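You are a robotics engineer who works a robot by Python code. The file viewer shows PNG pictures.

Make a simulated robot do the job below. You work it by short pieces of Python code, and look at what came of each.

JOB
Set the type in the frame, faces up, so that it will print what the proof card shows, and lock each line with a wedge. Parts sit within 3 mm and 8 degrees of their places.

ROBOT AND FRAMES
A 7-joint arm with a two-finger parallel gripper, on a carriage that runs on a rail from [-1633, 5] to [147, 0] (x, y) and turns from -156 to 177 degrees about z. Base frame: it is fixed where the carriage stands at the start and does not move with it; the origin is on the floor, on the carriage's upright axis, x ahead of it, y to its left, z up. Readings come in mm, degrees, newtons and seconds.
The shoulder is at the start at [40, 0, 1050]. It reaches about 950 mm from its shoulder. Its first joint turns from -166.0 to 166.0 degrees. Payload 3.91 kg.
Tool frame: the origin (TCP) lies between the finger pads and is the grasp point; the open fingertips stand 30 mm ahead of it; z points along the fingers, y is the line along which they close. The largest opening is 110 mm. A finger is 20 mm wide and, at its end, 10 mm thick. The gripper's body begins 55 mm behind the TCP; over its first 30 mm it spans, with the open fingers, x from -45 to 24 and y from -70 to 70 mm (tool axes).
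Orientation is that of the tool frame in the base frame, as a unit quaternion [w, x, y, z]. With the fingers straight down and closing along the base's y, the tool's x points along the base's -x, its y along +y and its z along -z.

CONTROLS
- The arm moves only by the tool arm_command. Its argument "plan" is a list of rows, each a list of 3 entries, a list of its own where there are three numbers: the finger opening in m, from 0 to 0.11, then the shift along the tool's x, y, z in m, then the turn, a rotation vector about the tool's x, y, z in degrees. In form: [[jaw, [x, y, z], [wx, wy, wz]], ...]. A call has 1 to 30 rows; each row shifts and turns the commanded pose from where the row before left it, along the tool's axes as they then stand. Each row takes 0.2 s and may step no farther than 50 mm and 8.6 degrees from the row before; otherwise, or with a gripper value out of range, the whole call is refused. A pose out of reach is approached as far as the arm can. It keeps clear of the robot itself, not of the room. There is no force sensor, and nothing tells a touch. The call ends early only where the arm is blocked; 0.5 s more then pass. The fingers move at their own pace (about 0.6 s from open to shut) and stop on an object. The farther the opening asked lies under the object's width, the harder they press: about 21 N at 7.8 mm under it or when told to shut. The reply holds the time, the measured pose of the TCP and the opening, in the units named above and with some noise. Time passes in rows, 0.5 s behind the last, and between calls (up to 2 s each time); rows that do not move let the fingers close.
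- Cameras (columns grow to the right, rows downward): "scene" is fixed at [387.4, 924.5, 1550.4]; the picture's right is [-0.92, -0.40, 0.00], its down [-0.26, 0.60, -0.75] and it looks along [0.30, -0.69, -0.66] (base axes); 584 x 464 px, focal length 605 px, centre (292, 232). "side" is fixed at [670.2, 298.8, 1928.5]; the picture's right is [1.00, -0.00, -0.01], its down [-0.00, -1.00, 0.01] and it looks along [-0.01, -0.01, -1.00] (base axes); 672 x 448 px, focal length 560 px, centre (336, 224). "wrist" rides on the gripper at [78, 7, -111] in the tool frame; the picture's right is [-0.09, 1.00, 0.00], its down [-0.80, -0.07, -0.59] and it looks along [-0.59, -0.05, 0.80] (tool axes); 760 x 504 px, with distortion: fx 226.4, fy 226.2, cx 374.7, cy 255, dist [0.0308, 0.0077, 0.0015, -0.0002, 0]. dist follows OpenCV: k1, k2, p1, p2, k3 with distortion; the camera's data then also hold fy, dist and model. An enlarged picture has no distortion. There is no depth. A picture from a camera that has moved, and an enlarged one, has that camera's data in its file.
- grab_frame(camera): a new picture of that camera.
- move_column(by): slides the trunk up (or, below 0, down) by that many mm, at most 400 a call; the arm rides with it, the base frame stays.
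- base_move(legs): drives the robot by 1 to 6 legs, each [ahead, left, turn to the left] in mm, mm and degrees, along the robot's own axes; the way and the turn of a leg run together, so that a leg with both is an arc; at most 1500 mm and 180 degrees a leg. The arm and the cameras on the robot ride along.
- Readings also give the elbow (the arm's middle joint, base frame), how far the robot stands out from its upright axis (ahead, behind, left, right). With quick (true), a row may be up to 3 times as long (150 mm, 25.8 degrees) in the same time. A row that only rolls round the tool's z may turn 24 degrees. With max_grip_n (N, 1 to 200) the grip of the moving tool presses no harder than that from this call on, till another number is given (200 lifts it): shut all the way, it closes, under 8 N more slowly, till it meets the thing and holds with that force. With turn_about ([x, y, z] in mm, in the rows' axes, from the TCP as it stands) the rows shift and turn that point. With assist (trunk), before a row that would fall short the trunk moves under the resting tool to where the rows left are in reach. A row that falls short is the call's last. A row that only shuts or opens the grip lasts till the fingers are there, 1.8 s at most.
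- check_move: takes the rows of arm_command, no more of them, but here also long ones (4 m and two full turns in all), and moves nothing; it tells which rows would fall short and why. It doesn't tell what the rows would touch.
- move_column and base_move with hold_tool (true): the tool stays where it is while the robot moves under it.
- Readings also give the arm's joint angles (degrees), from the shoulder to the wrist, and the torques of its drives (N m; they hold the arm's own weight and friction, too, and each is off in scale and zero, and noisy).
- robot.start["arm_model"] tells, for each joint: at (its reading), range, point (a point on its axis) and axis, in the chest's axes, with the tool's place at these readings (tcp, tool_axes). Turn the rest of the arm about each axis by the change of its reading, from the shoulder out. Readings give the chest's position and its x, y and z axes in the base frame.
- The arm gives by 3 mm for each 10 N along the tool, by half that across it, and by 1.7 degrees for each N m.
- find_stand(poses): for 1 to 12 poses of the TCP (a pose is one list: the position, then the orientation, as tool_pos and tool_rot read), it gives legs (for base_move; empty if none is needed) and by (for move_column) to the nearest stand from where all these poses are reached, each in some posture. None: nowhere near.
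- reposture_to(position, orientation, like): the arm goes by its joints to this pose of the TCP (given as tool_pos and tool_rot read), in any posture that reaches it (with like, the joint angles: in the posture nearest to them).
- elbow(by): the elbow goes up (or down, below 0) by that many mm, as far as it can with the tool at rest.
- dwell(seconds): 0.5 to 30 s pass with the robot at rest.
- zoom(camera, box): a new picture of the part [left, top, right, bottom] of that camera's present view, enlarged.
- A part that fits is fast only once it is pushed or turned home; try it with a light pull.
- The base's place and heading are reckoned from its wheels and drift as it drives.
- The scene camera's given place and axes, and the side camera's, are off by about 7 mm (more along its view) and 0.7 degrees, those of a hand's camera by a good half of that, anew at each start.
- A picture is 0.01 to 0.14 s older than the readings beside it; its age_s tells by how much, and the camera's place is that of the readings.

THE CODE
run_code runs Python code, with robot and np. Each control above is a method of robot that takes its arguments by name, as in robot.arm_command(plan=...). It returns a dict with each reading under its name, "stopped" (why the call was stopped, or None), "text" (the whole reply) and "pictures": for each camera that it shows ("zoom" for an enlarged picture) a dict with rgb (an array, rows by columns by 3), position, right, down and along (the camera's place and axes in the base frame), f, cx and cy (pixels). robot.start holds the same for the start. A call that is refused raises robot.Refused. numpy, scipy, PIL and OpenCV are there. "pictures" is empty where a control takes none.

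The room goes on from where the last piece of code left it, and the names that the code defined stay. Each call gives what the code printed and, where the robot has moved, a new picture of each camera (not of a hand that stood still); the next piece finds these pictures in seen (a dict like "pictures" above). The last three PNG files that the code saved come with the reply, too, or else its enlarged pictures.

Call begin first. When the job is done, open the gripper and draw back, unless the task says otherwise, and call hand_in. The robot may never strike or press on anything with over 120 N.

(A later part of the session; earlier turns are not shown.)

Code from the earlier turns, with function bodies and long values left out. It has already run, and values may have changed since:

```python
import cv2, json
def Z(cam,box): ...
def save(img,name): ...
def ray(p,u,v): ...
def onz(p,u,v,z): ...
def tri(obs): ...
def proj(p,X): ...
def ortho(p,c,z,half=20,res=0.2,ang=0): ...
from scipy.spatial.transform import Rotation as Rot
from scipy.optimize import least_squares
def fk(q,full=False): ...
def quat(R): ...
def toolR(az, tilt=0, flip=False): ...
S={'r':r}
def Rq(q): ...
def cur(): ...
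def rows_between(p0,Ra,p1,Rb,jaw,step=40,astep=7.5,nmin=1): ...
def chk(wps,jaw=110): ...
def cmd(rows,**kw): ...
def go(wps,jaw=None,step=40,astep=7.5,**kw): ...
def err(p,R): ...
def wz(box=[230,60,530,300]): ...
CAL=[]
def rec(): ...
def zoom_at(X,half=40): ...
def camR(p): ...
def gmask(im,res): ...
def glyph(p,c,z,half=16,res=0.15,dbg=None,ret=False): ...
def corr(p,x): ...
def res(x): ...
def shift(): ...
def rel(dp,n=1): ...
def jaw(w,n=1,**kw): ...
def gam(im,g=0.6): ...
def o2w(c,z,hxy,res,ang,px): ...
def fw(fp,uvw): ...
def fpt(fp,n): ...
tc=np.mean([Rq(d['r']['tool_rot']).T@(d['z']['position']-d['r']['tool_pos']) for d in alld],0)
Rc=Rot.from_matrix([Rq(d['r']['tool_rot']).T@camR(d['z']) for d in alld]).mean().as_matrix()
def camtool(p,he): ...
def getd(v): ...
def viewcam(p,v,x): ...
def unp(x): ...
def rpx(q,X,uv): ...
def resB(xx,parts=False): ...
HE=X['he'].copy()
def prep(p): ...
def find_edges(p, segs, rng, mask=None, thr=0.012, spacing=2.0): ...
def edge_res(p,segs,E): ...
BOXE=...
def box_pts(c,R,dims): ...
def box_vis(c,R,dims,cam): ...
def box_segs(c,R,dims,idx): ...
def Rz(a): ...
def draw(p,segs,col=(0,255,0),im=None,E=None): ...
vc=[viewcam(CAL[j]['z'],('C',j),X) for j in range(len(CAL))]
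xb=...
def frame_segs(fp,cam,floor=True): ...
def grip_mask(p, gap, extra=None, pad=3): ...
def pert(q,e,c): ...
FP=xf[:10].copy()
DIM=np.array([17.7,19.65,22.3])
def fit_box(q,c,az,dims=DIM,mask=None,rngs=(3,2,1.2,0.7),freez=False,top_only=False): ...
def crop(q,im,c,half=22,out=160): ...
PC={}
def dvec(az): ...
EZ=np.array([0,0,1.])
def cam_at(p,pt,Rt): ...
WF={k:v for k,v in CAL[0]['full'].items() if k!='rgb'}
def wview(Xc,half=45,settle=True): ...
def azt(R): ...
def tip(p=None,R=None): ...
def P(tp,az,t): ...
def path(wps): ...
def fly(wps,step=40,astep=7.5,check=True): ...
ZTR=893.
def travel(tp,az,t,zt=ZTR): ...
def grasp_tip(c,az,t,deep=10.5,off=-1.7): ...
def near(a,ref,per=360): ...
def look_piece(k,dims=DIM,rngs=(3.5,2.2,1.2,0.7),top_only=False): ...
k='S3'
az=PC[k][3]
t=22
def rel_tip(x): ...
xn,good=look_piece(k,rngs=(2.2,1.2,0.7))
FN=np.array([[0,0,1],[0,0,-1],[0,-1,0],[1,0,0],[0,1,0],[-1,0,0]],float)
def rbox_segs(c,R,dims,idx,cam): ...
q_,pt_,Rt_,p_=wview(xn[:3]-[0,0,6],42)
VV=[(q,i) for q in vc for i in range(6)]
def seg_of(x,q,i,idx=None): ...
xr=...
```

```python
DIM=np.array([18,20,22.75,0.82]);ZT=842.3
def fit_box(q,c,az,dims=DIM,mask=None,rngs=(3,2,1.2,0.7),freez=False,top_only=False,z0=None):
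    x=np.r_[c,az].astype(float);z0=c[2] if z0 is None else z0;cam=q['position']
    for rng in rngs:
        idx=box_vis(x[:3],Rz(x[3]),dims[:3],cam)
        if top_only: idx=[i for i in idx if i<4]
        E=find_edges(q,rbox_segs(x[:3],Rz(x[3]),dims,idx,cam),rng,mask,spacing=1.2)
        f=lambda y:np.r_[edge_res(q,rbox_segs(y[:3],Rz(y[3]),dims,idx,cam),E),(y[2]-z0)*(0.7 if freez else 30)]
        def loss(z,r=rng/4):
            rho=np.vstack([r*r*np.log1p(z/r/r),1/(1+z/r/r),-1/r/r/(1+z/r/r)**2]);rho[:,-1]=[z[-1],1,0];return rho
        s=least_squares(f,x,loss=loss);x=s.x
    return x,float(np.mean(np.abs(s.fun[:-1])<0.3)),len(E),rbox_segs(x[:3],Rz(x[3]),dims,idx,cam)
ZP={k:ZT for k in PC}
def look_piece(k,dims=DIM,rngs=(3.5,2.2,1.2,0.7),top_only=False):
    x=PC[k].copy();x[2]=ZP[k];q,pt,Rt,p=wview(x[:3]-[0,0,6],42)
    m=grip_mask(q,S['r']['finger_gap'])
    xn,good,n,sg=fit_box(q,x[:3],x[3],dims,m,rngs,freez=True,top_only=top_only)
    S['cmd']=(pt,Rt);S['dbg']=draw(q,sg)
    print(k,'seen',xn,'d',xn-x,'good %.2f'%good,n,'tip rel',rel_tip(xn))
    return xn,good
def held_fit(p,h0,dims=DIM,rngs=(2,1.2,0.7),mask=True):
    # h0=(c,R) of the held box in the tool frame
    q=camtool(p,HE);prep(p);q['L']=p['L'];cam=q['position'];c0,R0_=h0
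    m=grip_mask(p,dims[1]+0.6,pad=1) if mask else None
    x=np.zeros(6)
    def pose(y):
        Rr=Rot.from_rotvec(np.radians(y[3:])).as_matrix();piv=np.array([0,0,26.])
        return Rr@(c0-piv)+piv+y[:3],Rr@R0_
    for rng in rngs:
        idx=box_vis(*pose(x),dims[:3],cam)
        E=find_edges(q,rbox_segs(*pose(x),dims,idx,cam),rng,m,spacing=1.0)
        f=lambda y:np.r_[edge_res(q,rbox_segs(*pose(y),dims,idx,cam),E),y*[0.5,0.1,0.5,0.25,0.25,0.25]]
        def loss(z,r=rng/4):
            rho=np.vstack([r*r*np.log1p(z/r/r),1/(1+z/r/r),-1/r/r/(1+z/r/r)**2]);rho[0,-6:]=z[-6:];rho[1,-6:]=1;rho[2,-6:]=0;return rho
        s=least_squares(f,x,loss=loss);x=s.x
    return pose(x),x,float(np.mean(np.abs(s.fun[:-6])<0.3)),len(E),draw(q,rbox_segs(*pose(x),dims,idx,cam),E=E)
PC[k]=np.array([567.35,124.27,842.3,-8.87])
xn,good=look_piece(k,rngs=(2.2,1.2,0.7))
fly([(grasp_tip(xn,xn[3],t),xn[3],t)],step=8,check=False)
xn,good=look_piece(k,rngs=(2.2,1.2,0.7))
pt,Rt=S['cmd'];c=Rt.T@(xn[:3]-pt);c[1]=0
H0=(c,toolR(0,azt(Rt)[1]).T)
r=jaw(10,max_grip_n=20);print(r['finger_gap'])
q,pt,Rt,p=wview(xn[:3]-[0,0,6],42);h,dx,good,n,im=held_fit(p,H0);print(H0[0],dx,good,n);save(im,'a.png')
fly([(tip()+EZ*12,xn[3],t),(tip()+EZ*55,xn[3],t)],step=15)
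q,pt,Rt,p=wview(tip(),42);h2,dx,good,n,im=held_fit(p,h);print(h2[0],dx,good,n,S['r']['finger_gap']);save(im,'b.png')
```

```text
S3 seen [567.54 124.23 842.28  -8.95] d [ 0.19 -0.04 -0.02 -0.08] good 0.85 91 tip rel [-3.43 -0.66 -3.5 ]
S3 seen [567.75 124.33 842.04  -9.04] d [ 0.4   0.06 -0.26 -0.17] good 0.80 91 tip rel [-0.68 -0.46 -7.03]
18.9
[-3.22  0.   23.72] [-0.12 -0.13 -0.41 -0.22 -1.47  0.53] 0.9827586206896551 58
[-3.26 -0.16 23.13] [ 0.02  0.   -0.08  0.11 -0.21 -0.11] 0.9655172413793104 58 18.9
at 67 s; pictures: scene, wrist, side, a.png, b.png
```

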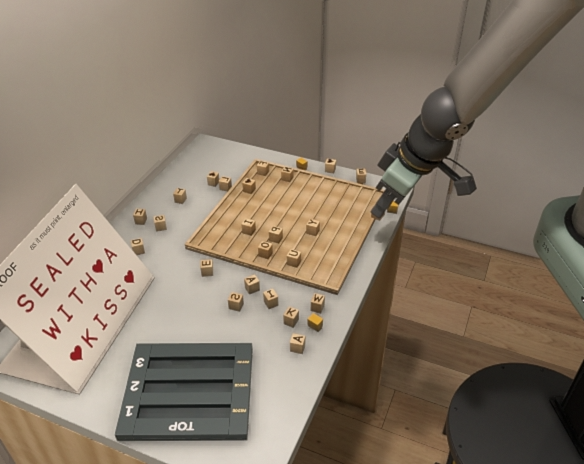

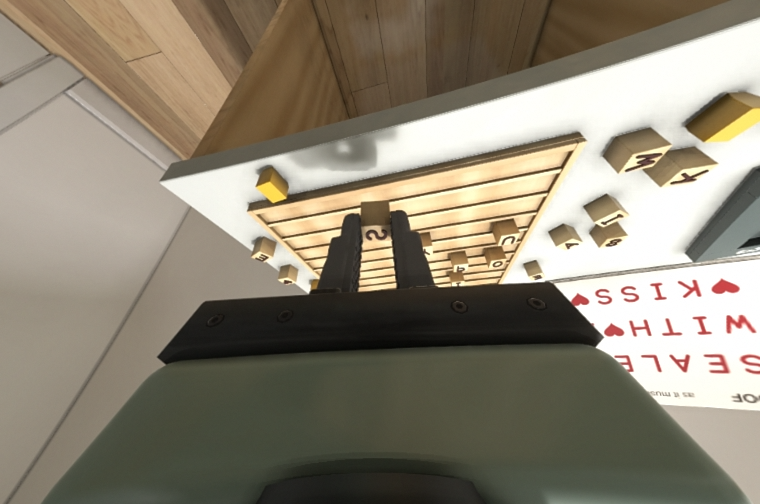

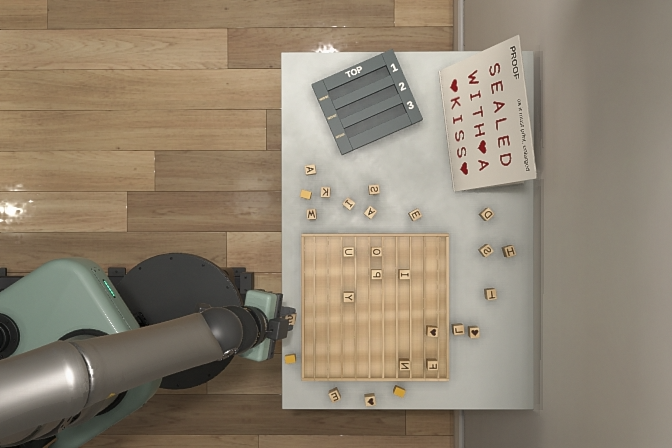

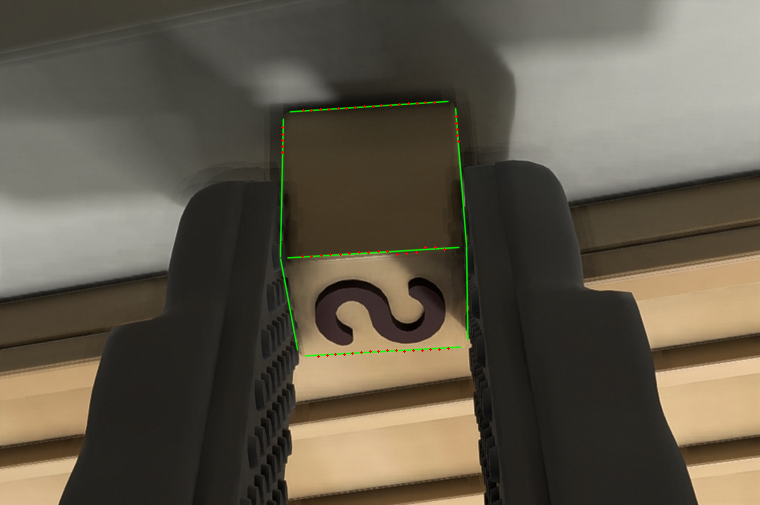

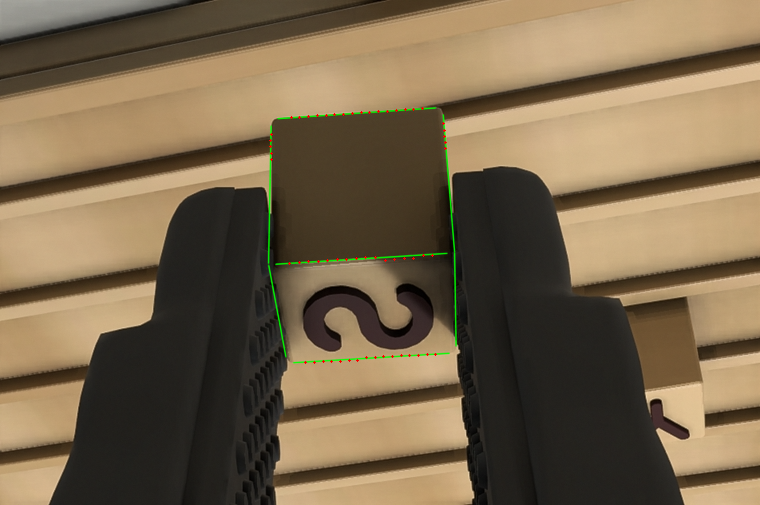

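```python
def rbox_segs(c,R,dims,idx,cam):
    a,b,h,r=dims
    V=box_pts(c-r*R[:,2],R,(a-2*r,b-2*r,h-2*r));o=R.T@(cam-c)
    vis=[o[2]>0,o[2]<-h,o[1]<-b/2,o[0]>a/2,o[1]>b/2,o[0]<-a/2];out=[]
    for i in idx:
        (i0,i1),(f0,f1)=BOXE[i];A,B=V[i0],V[i1];n0=R@(FN[f0]+FN[f1])/np.sqrt(2)
        n=np.cross(B-A,A-cam);n/=np.linalg.norm(n);n*=np.sign(n@n0)
        if vis[f0] and vis[f1]:
            w=np.clip((np.abs(n@n0)-0.55)/0.15,0,1)
            ni=R@(0.35*FN[f0]+0.94*FN[f1]) if f0==0 else n0
            n=(1-w)*ni+w*n
        out.append((A+r*n,B+r*n))
    return out
h,dx,good,n,im=held_fit(p,H0);print(h[0],dx,good,n)
S['held']=h;S['hdim']=DIM
FAZ=FP[3];RF=Rz(FAZ);FO_=FP[:3].copy();LS=124.1;PIT=FP[6];DEP=9.0
def f2w(uvw): return FO_+RF@np.array(uvw,float)
def w2f(X_): return RF.T@(np.array(X_)-FO_)
def slot_u(i): return LS/2-9-18*(i-1)
def line_v(l): return (2-l)*PIT
PLACED={}
def frame_fit(q,m,rngs=(2.5,1.5,0.8)):
    piv=q['position']+150*q['along'];x=np.zeros(6);sg=frame_segs(FP,q['position'],floor=False)
    for rng in rngs:
        E=find_edges(pert(q,x,piv),sg,rng,m,spacing=1.5)
        f=lambda y:np.r_[edge_res(pert(q,y,piv),sg,E),y*[.15,.15,.3,2,2,1]]
        def loss(z,r=rng/5):
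            rho=np.vstack([r*r*np.log1p(z/r/r),1/(1+z/r/r),-1/r/r/(1+z/r/r)**2]);rho[0,-6:]=z[-6:];rho[1,-6:]=1;rho[2,-6:]=0;return rho
        s=least_squares(f,x,loss=loss);x=s.x
    return x,piv,float(np.mean(np.abs(s.fun[:-6])<0.25)),E,sg
def look_frame(held=True,rngs=(2.5,1.5,0.8),refit=True,quiet=False):
    q,pt,Rt,p=wview(tip()+[0,0,-5],80)
    ex=None
    if held:
        if refit:
            h,dx,good,n,im=held_fit(p,S['held'],S['hdim'],rngs=(1.2,0.7));S['hdx']=dx;S['hgood']=good;S['hnow']=h
        else: h=S['hnow']=S['held'];dx=np.zeros(6);good=0
        ex=box_pts(h[0]+1.3*h[1][:,2],h[1],S['hdim'][:3]+[.6,.6,1.8])
    m=grip_mask(p,S['r']['finger_gap'],ex,pad=2)
    for (l,i),u in PLACED.items():
        V=box_pts(f2w([u,line_v(l),15.5]),RF,(19.5,21.5,15.5));cv2.fillConvexPoly(m,cv2.convexHull(np.clip(proj(q,V),-2e4,2e4).astype(np.int32)),1)
    x,piv,fg,E,sg=frame_fit(q,m,rngs)
    Rr=Rot.from_rotvec(np.radians(x[3:])).as_matrix();pt=Rr@(pt-piv)+piv+x[:3];Rt=Rr@Rt
    q2=pert(q,x,piv);S['cmd']=(pt,Rt);S['q']=q2;S['mask']=m
    im=draw(q2,sg,im=gam(p['rgb'],0.7),E=E);out=None
    if held:
        c=pt+Rt@h[0];R=Rt@h[1];b=w2f(c-S['hdim'][2]*R[:,2]);ang=np.degrees(Rot.from_matrix(RF.T@R).as_rotvec())
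        im=draw(q2,rbox_segs(c,R,S['hdim'],box_vis(c,R,S['hdim'][:3],q2['position']),q2['position']),(0,255,255),im)
        out=b,ang
        if not quiet:print('bottom',b,'ang',ang,'| slip',dx,'%.2f'%good,'| fr',x[:3],'%.2f'%fg,len(E),'tipz %.1f'%w2f(tip())[2])
    elif not quiet:print('tip',w2f(tip()),'fr',x,'%.2f'%fg,len(E))
    S['dbg']=im;S['fg']=fg;S['fn']=len(E);S['fx']=x
    return out
def pose_for(b,h=None):
    # tool pose that puts the held box upright with its bottom centre at frame point b
    h=h or S['held'];az,t=S['paz'],S['pt']
    R=toolR(az,t);return f2w(b)-R@(h[0]-S['hdim'][2]*h[1][:,2]),R
def tip_for(b):
    p,R=pose_for(b);return tip(p,R)
S['paz']=FAZ;S['pt']=22
travel(tip_for([slot_u(1)-4,line_v(1),10]),FAZ,22)
print(S['r']['joint angles'],S['r']['elbow'])
print('target',slot_u(1)-4,line_v(1))
look_frame();save(S['dbg'],'a.png')
```

```text
[-3.61 -0.12 23.39] [-0.41 -0.1  -0.31 -0.09 -0.39  0.28] 0.9310344827586207 58
[-17.9, 66.5, -5.8, 43.7, -5.9, 50.2, 29.1] [422.6, 298.2, 1166.4]
target 49.05 39.79395993310684
bottom [47.2  39.    9.05] ang [-0.41 -0.09 -0.42] | slip [-0.05 -0.01 -0.05  0.05  0.8  -0.08] 0.89 | fr [-0.66 -0.61  0.72] 0.89 291 tipz 24.3
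at 71 s; pictures: scene, wrist, side, a.png
```

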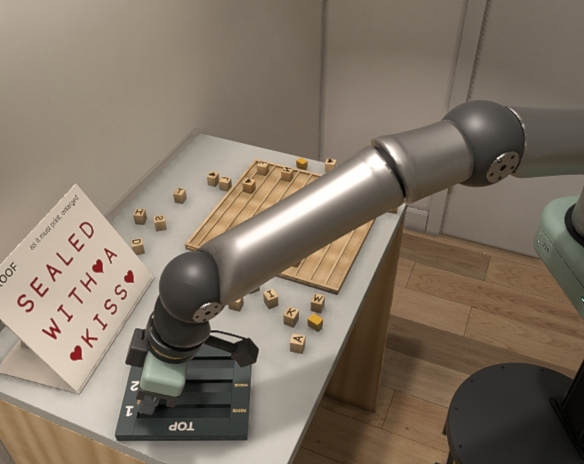

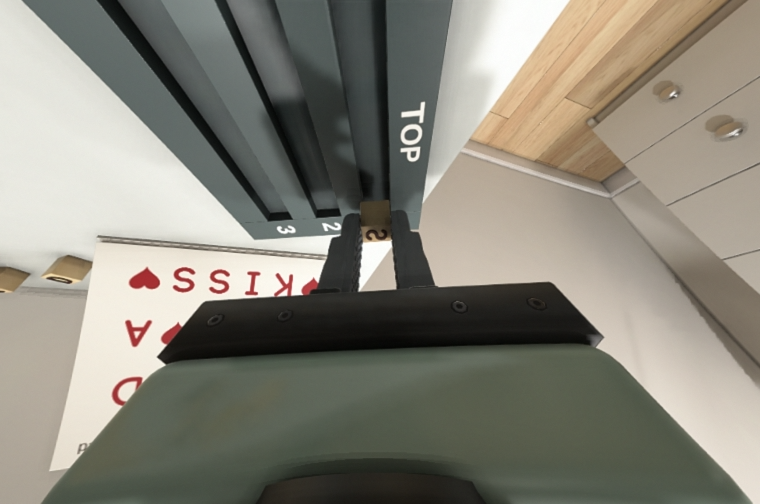

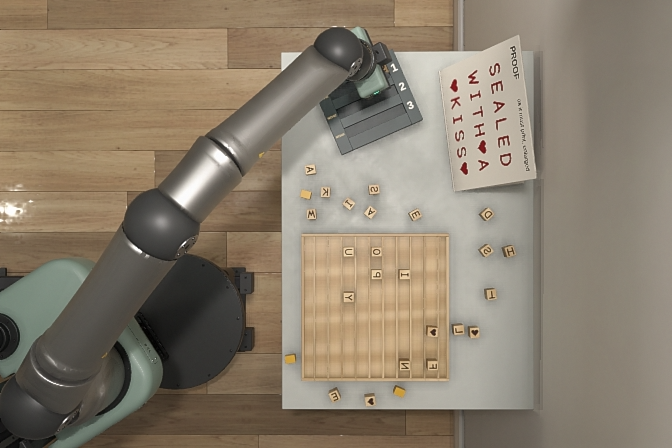

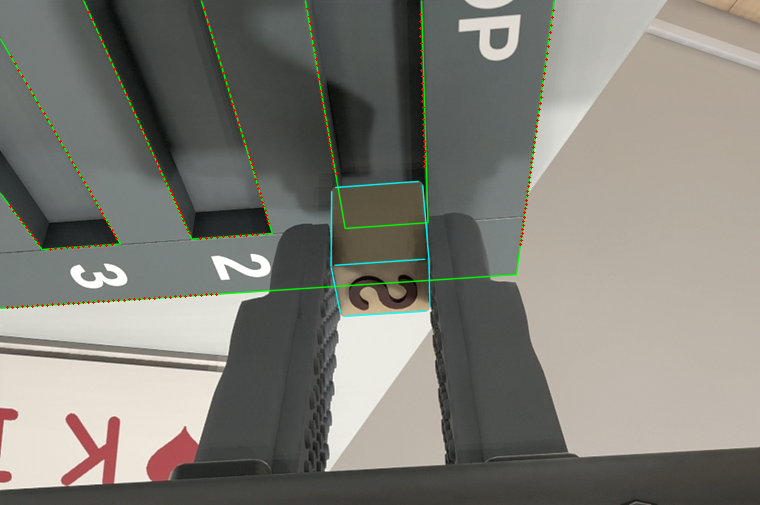

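```python
def mv(b,step=3):
    r=go([pose_for(b)],step=step)
    if r['stopped']:raise RuntimeError(r['stopped'])
def align(b,tol=(1.0,0.22,0.8),n=7):
    b=np.array(b,float)
    for i in range(n):
        mv(b);bm,ang=look_frame()
        S['held']=(S['held'][0]*[1,0,1]+S['hnow'][0]*[0,1,0],S['held'][1])
        if np.all(np.abs(bm-b)<tol):return bm
    print('not aligned');return None
u1=slot_u(1)-3.5;v1=line_v(1)
bm=align([u1,v1,1.8]);save(S['dbg'],'a.png')
if bm is not None:
    mv([u1,v1,-2.5],step=1.5);look_frame();save(S['dbg'],'b.png')
print(S['r']['joint torques'])
```

```text
bottom [49.35 38.84  2.06] ang [0.23 1.58 0.01] | slip [-0.21  0.02 -0.2  -0.01  2.43  0.07] 1.00 | fr [-0.37 -0.54  0.81] 0.93 281 tipz 17.2
bottom [48.7  40.17  2.01] ang [ 0.11  1.38 -0.48] | slip [-0.16 -0.06 -0.21  0.07  2.29 -0.01] 0.98 | fr [-1.52 -0.02 -0.69] 0.89 289 tipz 17.1
bottom [48.52 39.24  1.61] ang [ 0.13 -1.14  0.12] | slip [ 0.22  0.03 -0.2   0.1  -0.2  -0.07] 0.88 | fr [-0.55 -0.73 -0.59] 0.94 285 tipz 16.8
bottom [48.97 40.24  2.61] ang [ 0.15  1.79 -0.48] | slip [-0.18 -0.04 -0.16  0.05  2.2   0.01] 0.96 | fr [-0.44  0.09  0.53] 0.90 288 tipz 17.8
bottom [50.09 39.25  1.6 ] ang [ 0.24  1.34 -0.49] | slip [-0.16 -0.02 -0.18 -0.05  2.22  0.04] 0.98 | fr [-0.89 -0.61 -0.42] 0.89 288 tipz 16.7
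bottom [48.46 40.7   2.48] ang [ 0.27  1.7  -0.03] | slip [-0.21 -0.11 -0.24 -0.05  2.55  0.1 ] 0.96 | fr [-0.04  0.13 -0.3 ] 0.87 287 tipz 17.5
bottom [48.49 39.79  1.42] ang [0.14 1.4  0.09] | slip [-0.15  0.21 -0.21  0.04  2.3  -0.05] 1.00 | fr [-0.93  0.21 -0.65] 0.90 280 tipz 16.5
not aligned
[0.9, -30.71, 0.19, -8.68, -0.13, -0.46, 0.17]
at 79 s; pictures: scene, wrist, side, a.png
```

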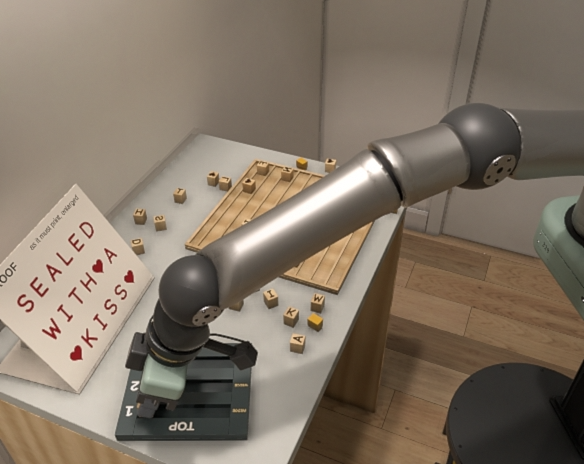

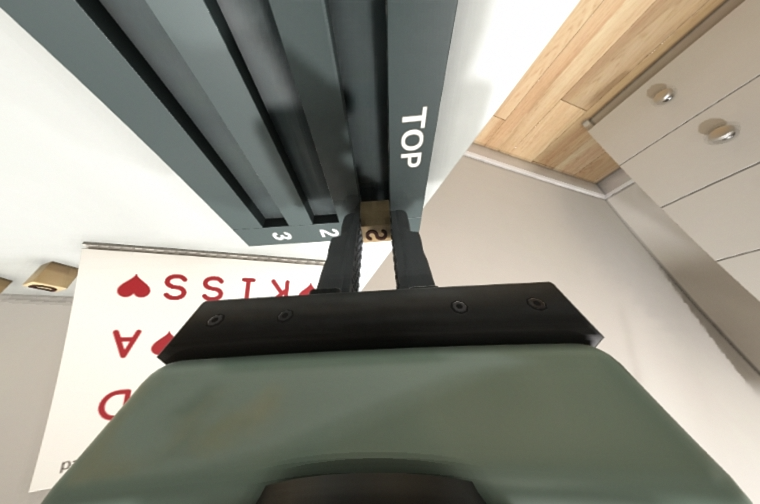

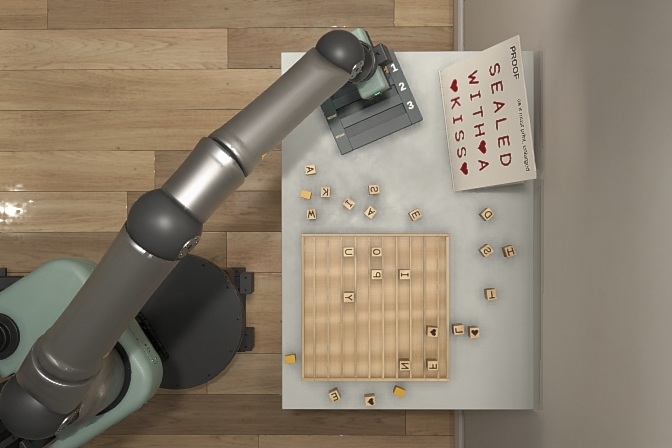

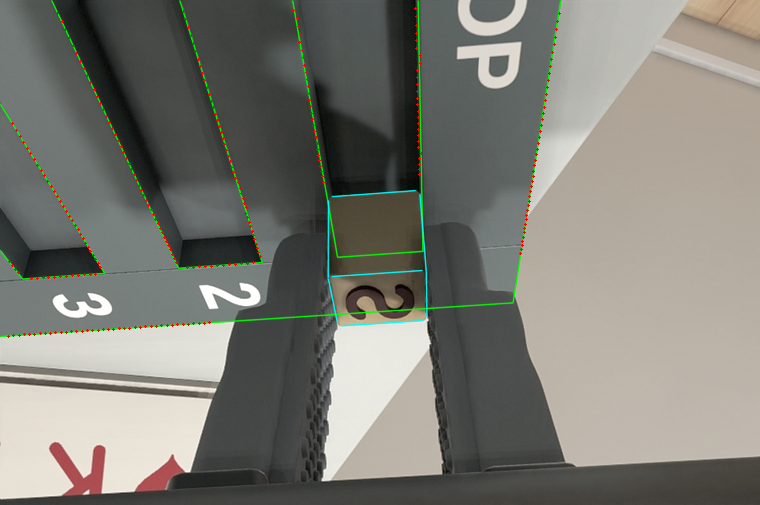

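```python
def held_fit(p,h0,dims=DIM,rngs=(2,1.2,0.7),wrot=3.0):
    q=camtool(p,HE);prep(p);q['L']=p['L'];cam=q['position'];c0,R0_=h0
    m=grip_mask(p,dims[1]+0.6,pad=1);x=np.zeros(6)
    def pose(y):
        Rr=Rot.from_rotvec(np.radians(y[3:])).as_matrix();piv=np.array([0,0,26.])
        return Rr@(c0-piv)+piv+y[:3],Rr@R0_
    for rng in rngs:
        idx=[i for i in box_vis(*pose(x),dims[:3],cam) if i!=3 or wrot<1]
        E=find_edges(q,rbox_segs(*pose(x),dims,idx,cam),rng,m,spacing=1.0)
        f=lambda y:np.r_[edge_res(q,rbox_segs(*pose(y),dims,idx,cam),E),y*[0.4,0.3,0.4,3,wrot,3]]
        def loss(z,r=rng/4):
            rho=np.vstack([r*r*np.log1p(z/r/r),1/(1+z/r/r),-1/r/r/(1+z/r/r)**2]);rho[0,-6:]=z[-6:];rho[1,-6:]=1;rho[2,-6:]=0;return rho
        s=least_squares(f,x,loss=loss);x=s.x
    return pose(x),x,float(np.mean(np.abs(s.fun[:-6])<0.3)),len(E),draw(q,rbox_segs(*pose(x),dims,idx,cam),E=E)
S['held']=(np.array([-3.6,-0.12,23.3]),H0[1])
for i in range(8):
    look_frame()
```

```text
bottom [48.77 39.82  1.48] ang [ 0.04 -0.51  0.29] | slip [ 0.17  0.1  -0.21 -0.    0.    0.01] 1.00 | fr [-0.92  0.21 -0.65] 0.90 280 tipz 16.5
bottom [48.78 39.82  1.48] ang [ 0.04 -0.51  0.28] | slip [ 0.17  0.1  -0.22 -0.    0.    0.01] 1.00 | fr [-0.96  0.22 -0.64] 0.91 280 tipz 16.5
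bottom [48.77 39.82  1.48] ang [ 0.04 -0.51  0.28] | slip [ 0.17  0.1  -0.21 -0.    0.    0.01] 1.00 | fr [-0.92  0.22 -0.64] 0.91 280 tipz 16.5
bottom [48.77 39.81  1.48] ang [ 0.04 -0.51  0.29] | slip [ 0.17  0.1  -0.22 -0.    0.    0.01] 1.00 | fr [-0.92  0.21 -0.65] 0.91 280 tipz 16.5
bottom [48.78 39.82  1.48] ang [ 0.03 -0.5   0.28] | slip [ 0.16  0.1  -0.21 -0.    0.    0.  ] 1.00 | fr [-0.96  0.22 -0.65] 0.90 280 tipz 16.5
bottom [48.77 39.82  1.49] ang [ 0.04 -0.51  0.28] | slip [ 0.17  0.1  -0.22 -0.    0.    0.  ] 1.00 | fr [-0.91  0.21 -0.64] 0.92 280 tipz 16.5
bottom [48.77 39.83  1.48] ang [ 0.04 -0.51  0.28] | slip [ 0.17  0.1  -0.22 -0.    0.    0.  ] 1.00 | fr [-0.93  0.22 -0.65] 0.90 280 tipz 16.5
bottom [48.78 39.82  1.49] ang [ 0.04 -0.51  0.29] | slip [ 0.17  0.1  -0.21 -0.    0.    0.  ] 1.00 | fr [-0.91  0.22 -0.64] 0.91 280 tipz 16.5
at 83 s; pictures: scene, wrist, side, 269_zoom.png, 271_zoom.png, 273_zoom.png
```

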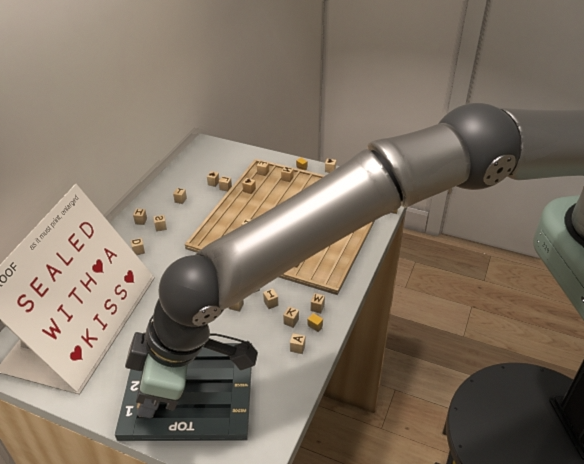

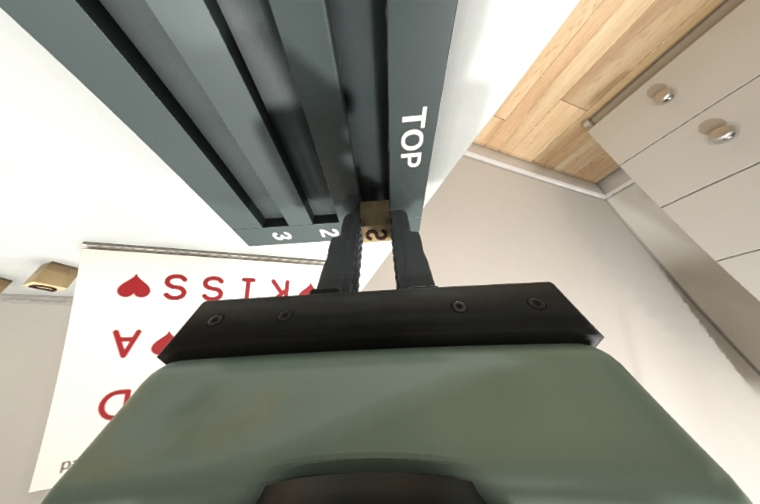

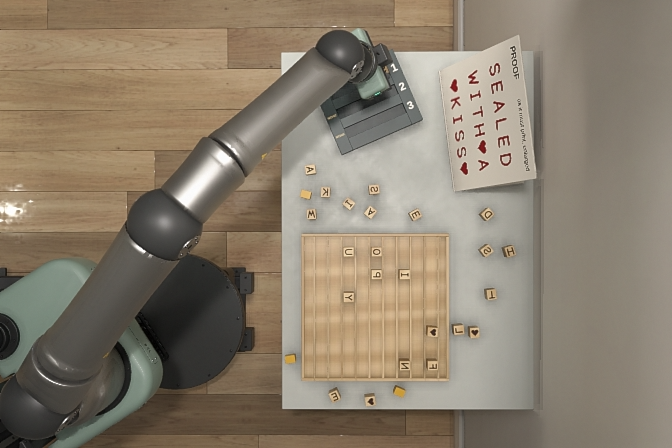

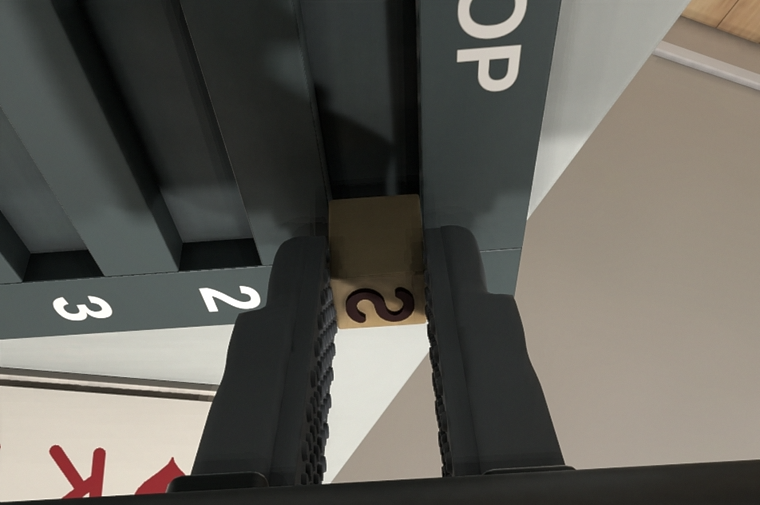

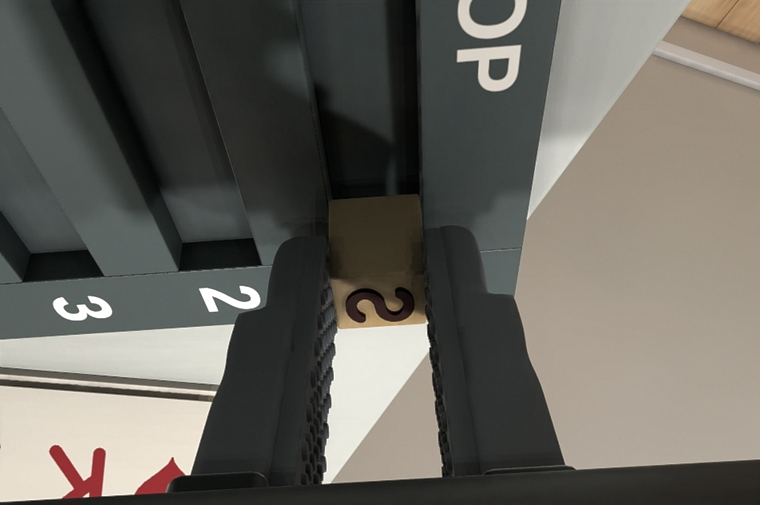

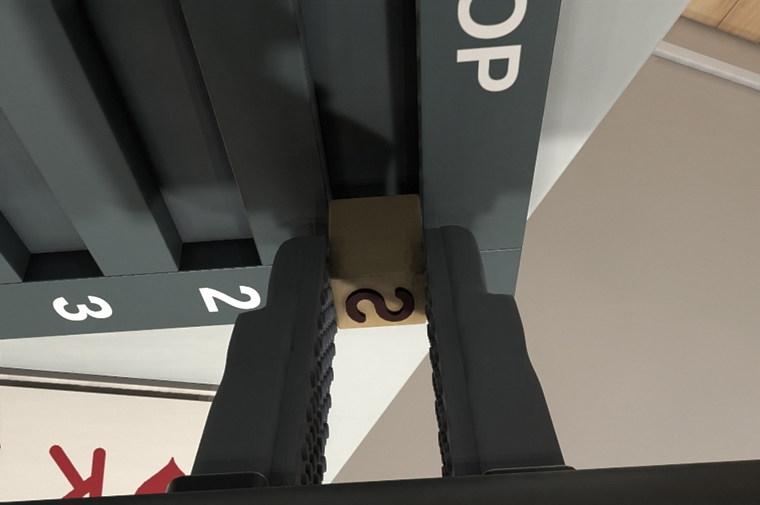

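```python
def nudge(d,step=2.0):
    p,R=S['cmd'];r=go([(p+RF@np.array(d,float),R)],step=step)
    if r['stopped']:raise RuntimeError(r['stopped'])
nudge([0,0,-5],step=1.7);look_frame();save(S['dbg'],'a.png');print(S['r']['joint torques'])
```

```text
bottom [48.87 39.54 -2.31] ang [ 0.1  -0.49 -0.13] | slip [ 0.17  0.01 -0.16  0.    0.    0.  ] 1.00 | fr [-0.   -0.5   0.64] 0.88 274 tipz 12.8
[1.32, -31.13, -0.05, -8.76, -0.24, -0.37, 0.13]
at 85 s; pictures: scene, wrist, side, a.png
```

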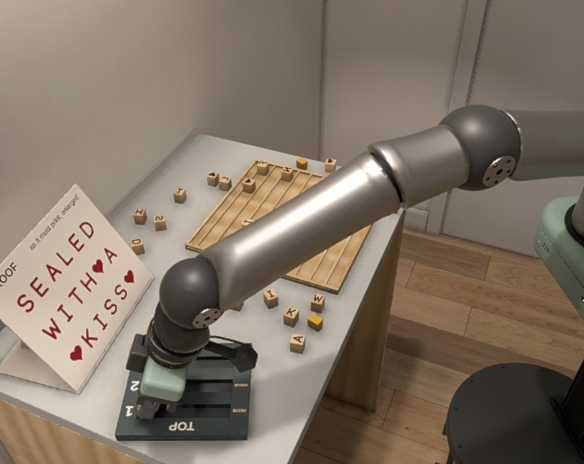

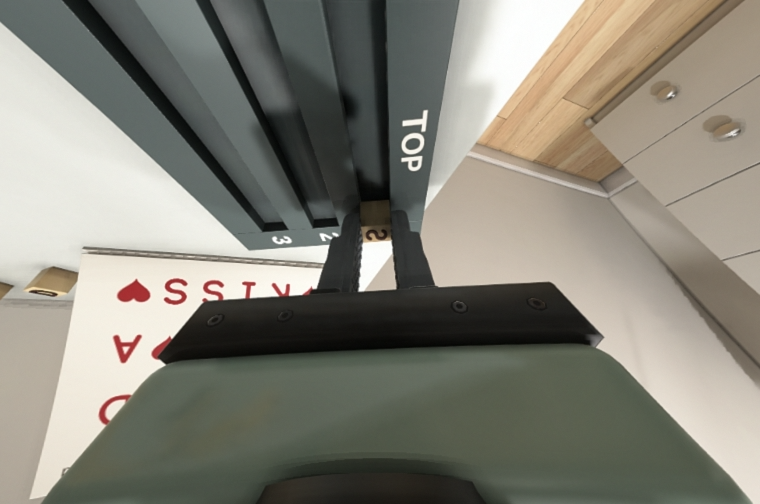

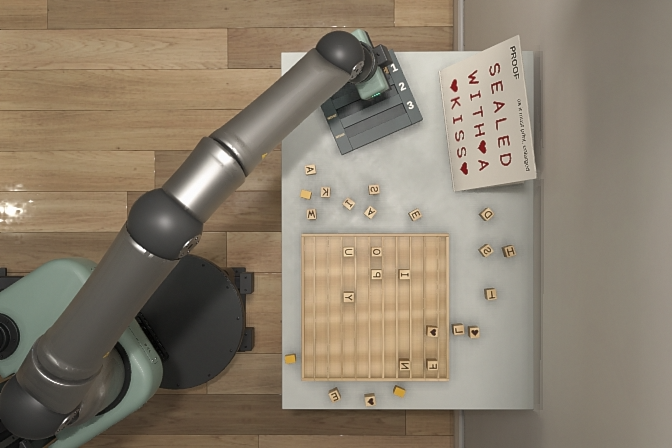

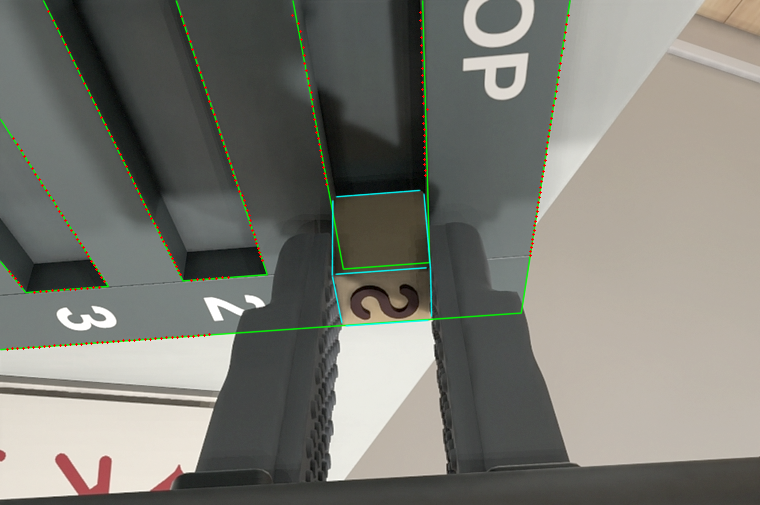

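```python
nudge([0,0.1,-5.3],step=1.7);b,_=look_frame();print(S['r']['joint torques'])
nudge([slot_u(1)+0.6-b[0],0,-8.2-b[2]],step=1.2);b,_=look_frame();print(S['r']['joint torques']);save(S['dbg'],'a.png')
```

```text
bottom [47.98 40.18 -8.18] ang [ 0.12 -0.51 -0.16] | slip [ 0.11 -0.08 -0.39 -0.    0.    0.  ] 0.98 | fr [-0.98  0.    0.37] 0.91 281 tipz 6.7
[0.76, -31.37, 0.3, -8.72, -0.11, -0.41, 0.16]
bottom [53.03 39.77 -8.05] ang [ 0.17 -0.31 -0.04] | slip [ 0.18  0.28 -0.53 -0.    0.    0.  ] 0.98 | fr [-1.16 -0.21 -1.14] 0.90 262 tipz 6.7
[1.62, -32.12, -0.31, -9.7, -0.34, -0.91, 0.14]
at 88 s; pictures: scene, wrist, side, a.png
```

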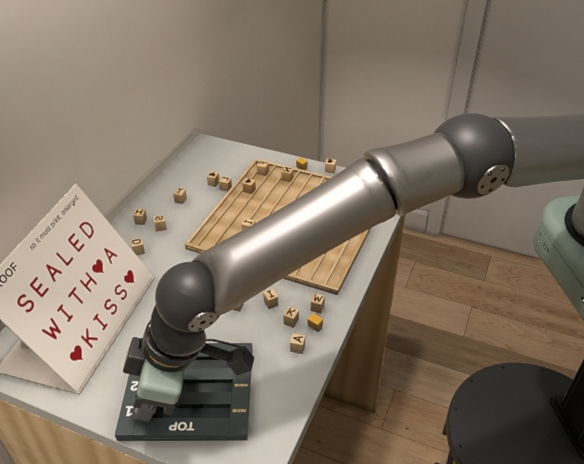

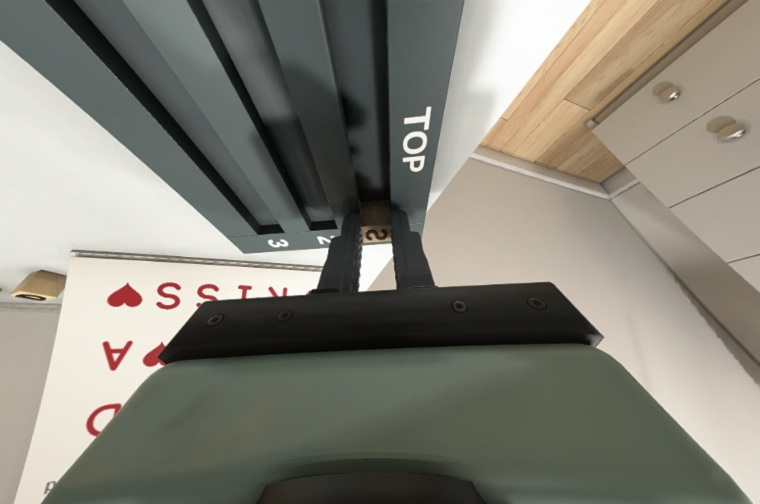

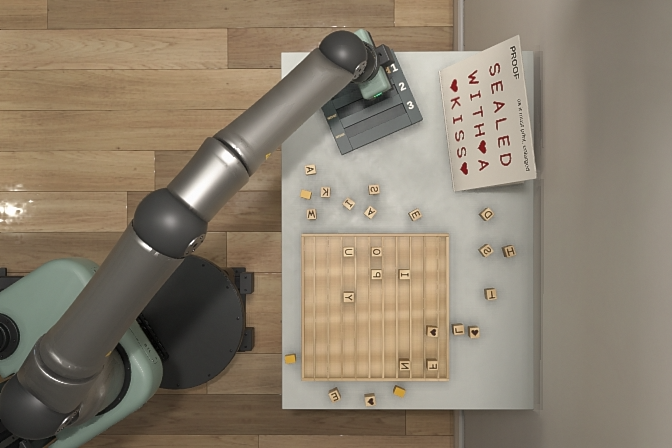

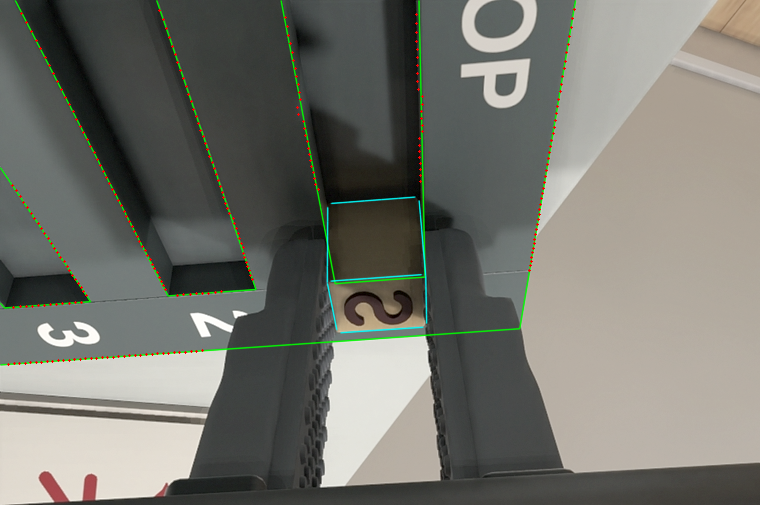

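```python
nudge([0,0,-0.8]);b,_=look_frame();print(S['r']['joint torques'])
r=jaw(27);print(r['finger_gap'])
nudge([0,0,14],step=5);nudge([-6,0,16],step=10)
PLACED[(1,1)]=slot_u(1)
def check_placed(l,i,dims=DIM):
    q=S['q'];m=grip_mask(q,S['r']['finger_gap'])
    c=f2w([PLACED[(l,i)],line_v(l),dims[2]-DEP])
    # only the part above the frame counts
    d=dims.copy();x=np.r_[c,FAZ];cam=q['position']
    for rng in (2.5,1.5,0.8):
        idx=[j for j in box_vis(x[:3],Rz(x[3]),d[:3],cam) if j<4 or j==7]
        E=find_edges(q,rbox_segs(x[:3],Rz(x[3]),d,idx,cam),rng,m,spacing=1.0)
        s=least_squares(lambda y:np.r_[edge_res(q,rbox_segs(y[:3],Rz(y[3]),d,idx,cam),E),(y[2]-c[2])*0.5],x,loss='cauchy',f_scale=rng/4);x=s.x
    S['dbg']=draw(q,rbox_segs(x[:3],Rz(x[3]),d,idx,cam),(255,0,255),S['dbg'])
    o=w2f(x[:3])-[slot_u(i),line_v(l),dims[2]-DEP];print('placed',l,i,'err',o,'yaw %.1f'%(x[3]-FAZ),'good %.2f'%np.mean(np.abs(s.fun)<0.3),len(E));return o
look_frame(held=False);check_placed(1,1);save(S['dbg'],'a.png')
```

```text
bottom [53.02 39.83 -7.98] ang [ 0.17 -0.27 -0.02] | slip [ 0.2   0.31 -0.55 -0.    0.    0.  ] 1.00 | fr [-1.16 -0.16 -1.14] 0.90 267 tipz 6.8
[1.76, -31.86, -0.31, -9.73, -0.31, -1.07, 0.17]
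27.2
tip [48.01 39.95 35.27] fr [-1.5  -0.12 -0.34 -0.09 -0.03 -0.08] 0.92 296
placed 1 1 err [-0.52 -0.17 -0.08] yaw -0.1 good 0.96 76
at 92 s; pictures: scene, wrist, side, a.png
```

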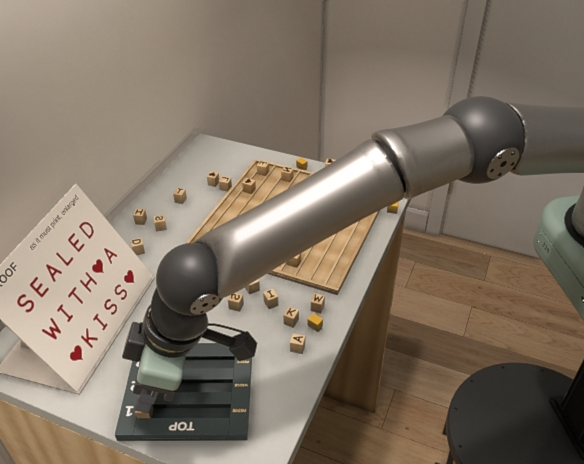

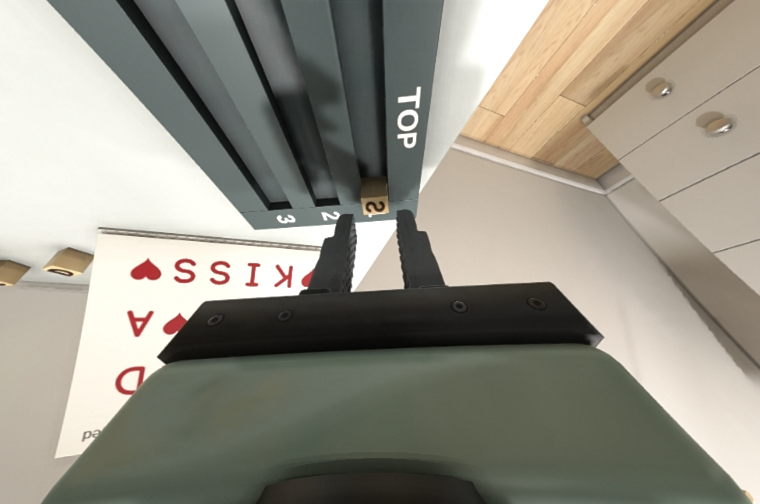

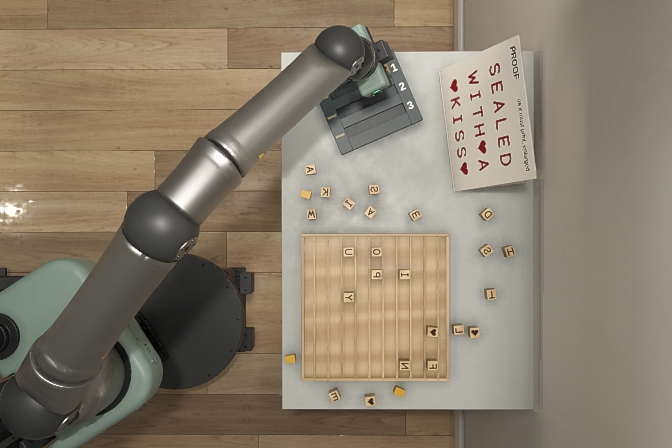

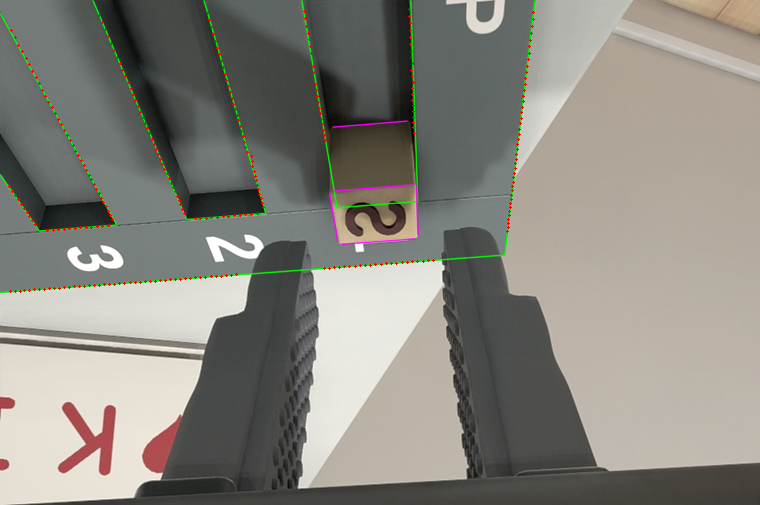

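```python
def pick(k,t,az=None,op=31,dims=DIM,deep=10.5,off=-2.4,top_only=False,side=0):
    # side: extra turn of the grasp relative to the letter's right direction (0, 90, 180, -90)
    d=np.array(dims,float)
    if side%180: d[[0,1]]=d[[1,0]]
    x=PC[k].copy();x[3]+=side
    if az is not None:x[3]=near(x[3],az)
    x[2]=ZP[k];PC[k]=x
    if abs(S['jaw']-op)>=3: jaw(op)
    g=lambda x:grasp_tip(x,x[3],t,deep,off)
    travel(g(x)+EZ*26,x[3],t)
    xn,good=look_piece(k,d,top_only=top_only);save(S['dbg'],'a.png')
    if good<0.6 or np.linalg.norm(xn[:3]-x[:3])>5 or abs(xn[3]-x[3])>4:raise RuntimeError('poor fit')
    PC[k]=xn
    fly([(g(xn)+EZ*13,xn[3],t),(g(xn),xn[3],t)],step=7)
    for it in range(3):
        xn,good=look_piece(k,d,rngs=(2.5,1.5,0.7),top_only=top_only);save(S['dbg'],'a.png')
        if good<0.55 or np.linalg.norm(xn[:3]-PC[k][:3])>4:raise RuntimeError('poor fit 2')
        e=Rz(xn[3]).T@(g(xn)-tip())
        if np.all(np.abs(e)<[1.0,1.2,1.0]) or it==2:break
        p,R=S['cmd'];go([(p+0.75*Rz(xn[3])@e,R)],step=3)
    pt,Rt=S['cmd'];c=Rt.T@(xn[:3]-pt);c[1]=0
    h0=(c,toolR(0,azt(Rt)[1]).T)
    r=jaw(d[1]-10);gap=r['finger_gap']
    if not d[1]-2.5<gap<d[1]:raise RuntimeError('gap %.1f'%gap)
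    fly([(tip()+EZ*12,xn[3],t),(np.r_[tip()[:2],ZTR],xn[3],t)],step=14)
    q,pt,Rt,p=wview(tip(),42);h,dx,good,n,im=held_fit(p,h0,d);save(im,'a.png')
    print('held',h[0],dx,'good %.2f'%good,n,'gap',S['r']['finger_gap'],'elbow z',S['r']['elbow'][2],S['r']['joint angles'])
    if good<0.6 or np.linalg.norm(dx[:3])>2.5:raise RuntimeError('held fit')
    S['held']=h;S['hdim']=d;S['pt']=azt(toolR(0,0)@np.eye(3))[1]*0+np.degrees(np.arctan2(h0[1].T[0,2],-h0[1].T[2,2]));S['k']=k
def align(b,n=8):
    b=np.array(b,float);mv(b);gains=[0.8,0.6,0.5,0.5,0.4,0.4,0.4,0.4]
    for i in range(n):
        bm,ang=look_frame()
        if S['fg']<0.6 or S['fn']<80:raise RuntimeError('frame fit')
        e=b-bm
        if i>0 and abs(e[1])<0.27 and abs(e[0])<1.3 and abs(e[2])<0.9 and abs(ang[2])<0.7:return bm
        p,R=S['cmd'];d=gains[i]*e
        if abs(ang[2])>0.5: R=Rz(-0.7*ang[2])@R
        r=go([(p+RF@d,R)],step=3)
    raise RuntimeError('not aligned')
def place(l,i):
    v=line_v(l);uT=slot_u(i) if i==1 else min(slot_u(i),PLACED[(l,i-1)]-18+0.5)
    S['paz']=FAZ;u0=uT-3.8
    travel(tip_for([u0,v,18]),FAZ,S['pt'])
    b,ang=look_frame()
    if S['fg']<0.6 or np.abs(b-[u0,v,18]).max()>5:save(S['dbg'],'b.png');raise RuntimeError('hover')
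    mv([u0,v,6],step=5);look_frame()
    for tr in range(4):
        b=align([u0,v,1.6]);nudge([0,0.4*(v-b[1]),-3.2-b[2]],step=1.6);b,ang=look_frame();save(S['dbg'],'b.png')
        if b[2]<-1.6:break
        print('not in; lifting',S['r']['joint torques']);nudge([0,0,4.5]);look_frame()
    else: raise RuntimeError('no entry')
    nudge([0,0.5*(v-b[1]),-7.8-b[2]],step=1.7);b,_=look_frame();tq=np.array(S['r']['joint torques'])
    if b[2]>-6:raise RuntimeError('stuck')
    nudge([uT+0.7-b[0],0,-8.3-b[2]],step=1.2);b,_=look_frame();print('dtq',np.array(S['r']['joint torques'])-tq)
    if b[0]<uT-0.7:
        nudge([uT+0.5-b[0],0,0],step=1.2);b,_=look_frame();print('dtq',np.array(S['r']['joint torques'])-tq)
    save(S['dbg'],'b.png')
    jaw(26.5);nudge([0,0,14],step=5);nudge([-6,0,16],step=10)
    PLACED[(l,i)]=uT;look_frame(held=False);o=check_placed(l,i);save(S['dbg'],'c.png')
    if abs(o[0])<4:PLACED[(l,i)]=slot_u(i)+o[0]
PLACED[(1,1)]=slot_u(1)-0.5
pick('E2',20)
```

```text
E2 seen [647.44 -39.33 842.55  24.8 ] d [0.14 0.05 0.25 0.92] good 0.98 91 tip rel [ 1.1   1.67 17.83]
E2 seen [647.79 -40.04 842.68  25.03] d [ 0.35 -0.71  0.38  0.23] good 0.86 91 tip rel [-3.96 -0.84 -4.31]
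E2 seen [647.74 -38.86 842.47  24.86] d [0.3  0.46 0.17 0.06] good 0.86 91 tip rel [-2.64 -1.93 -7.21]
E2 seen [648.15 -39.84 842.46  24.96] d [ 0.71 -0.51  0.16  0.16] good 0.88 91 tip rel [-2.73  0.09 -7.12]
held [-5.27  0.09 25.  ] [-0.27  0.09  0.75 -0.   -0.    0.  ] good 0.61 41 gap 19.1 elbow z 1387.7 [71.4, 22.8, 28.3, 125.9, 6.1, 18.2, -44.4]
at 103 s; pictures: scene, wrist, side, a.png
```

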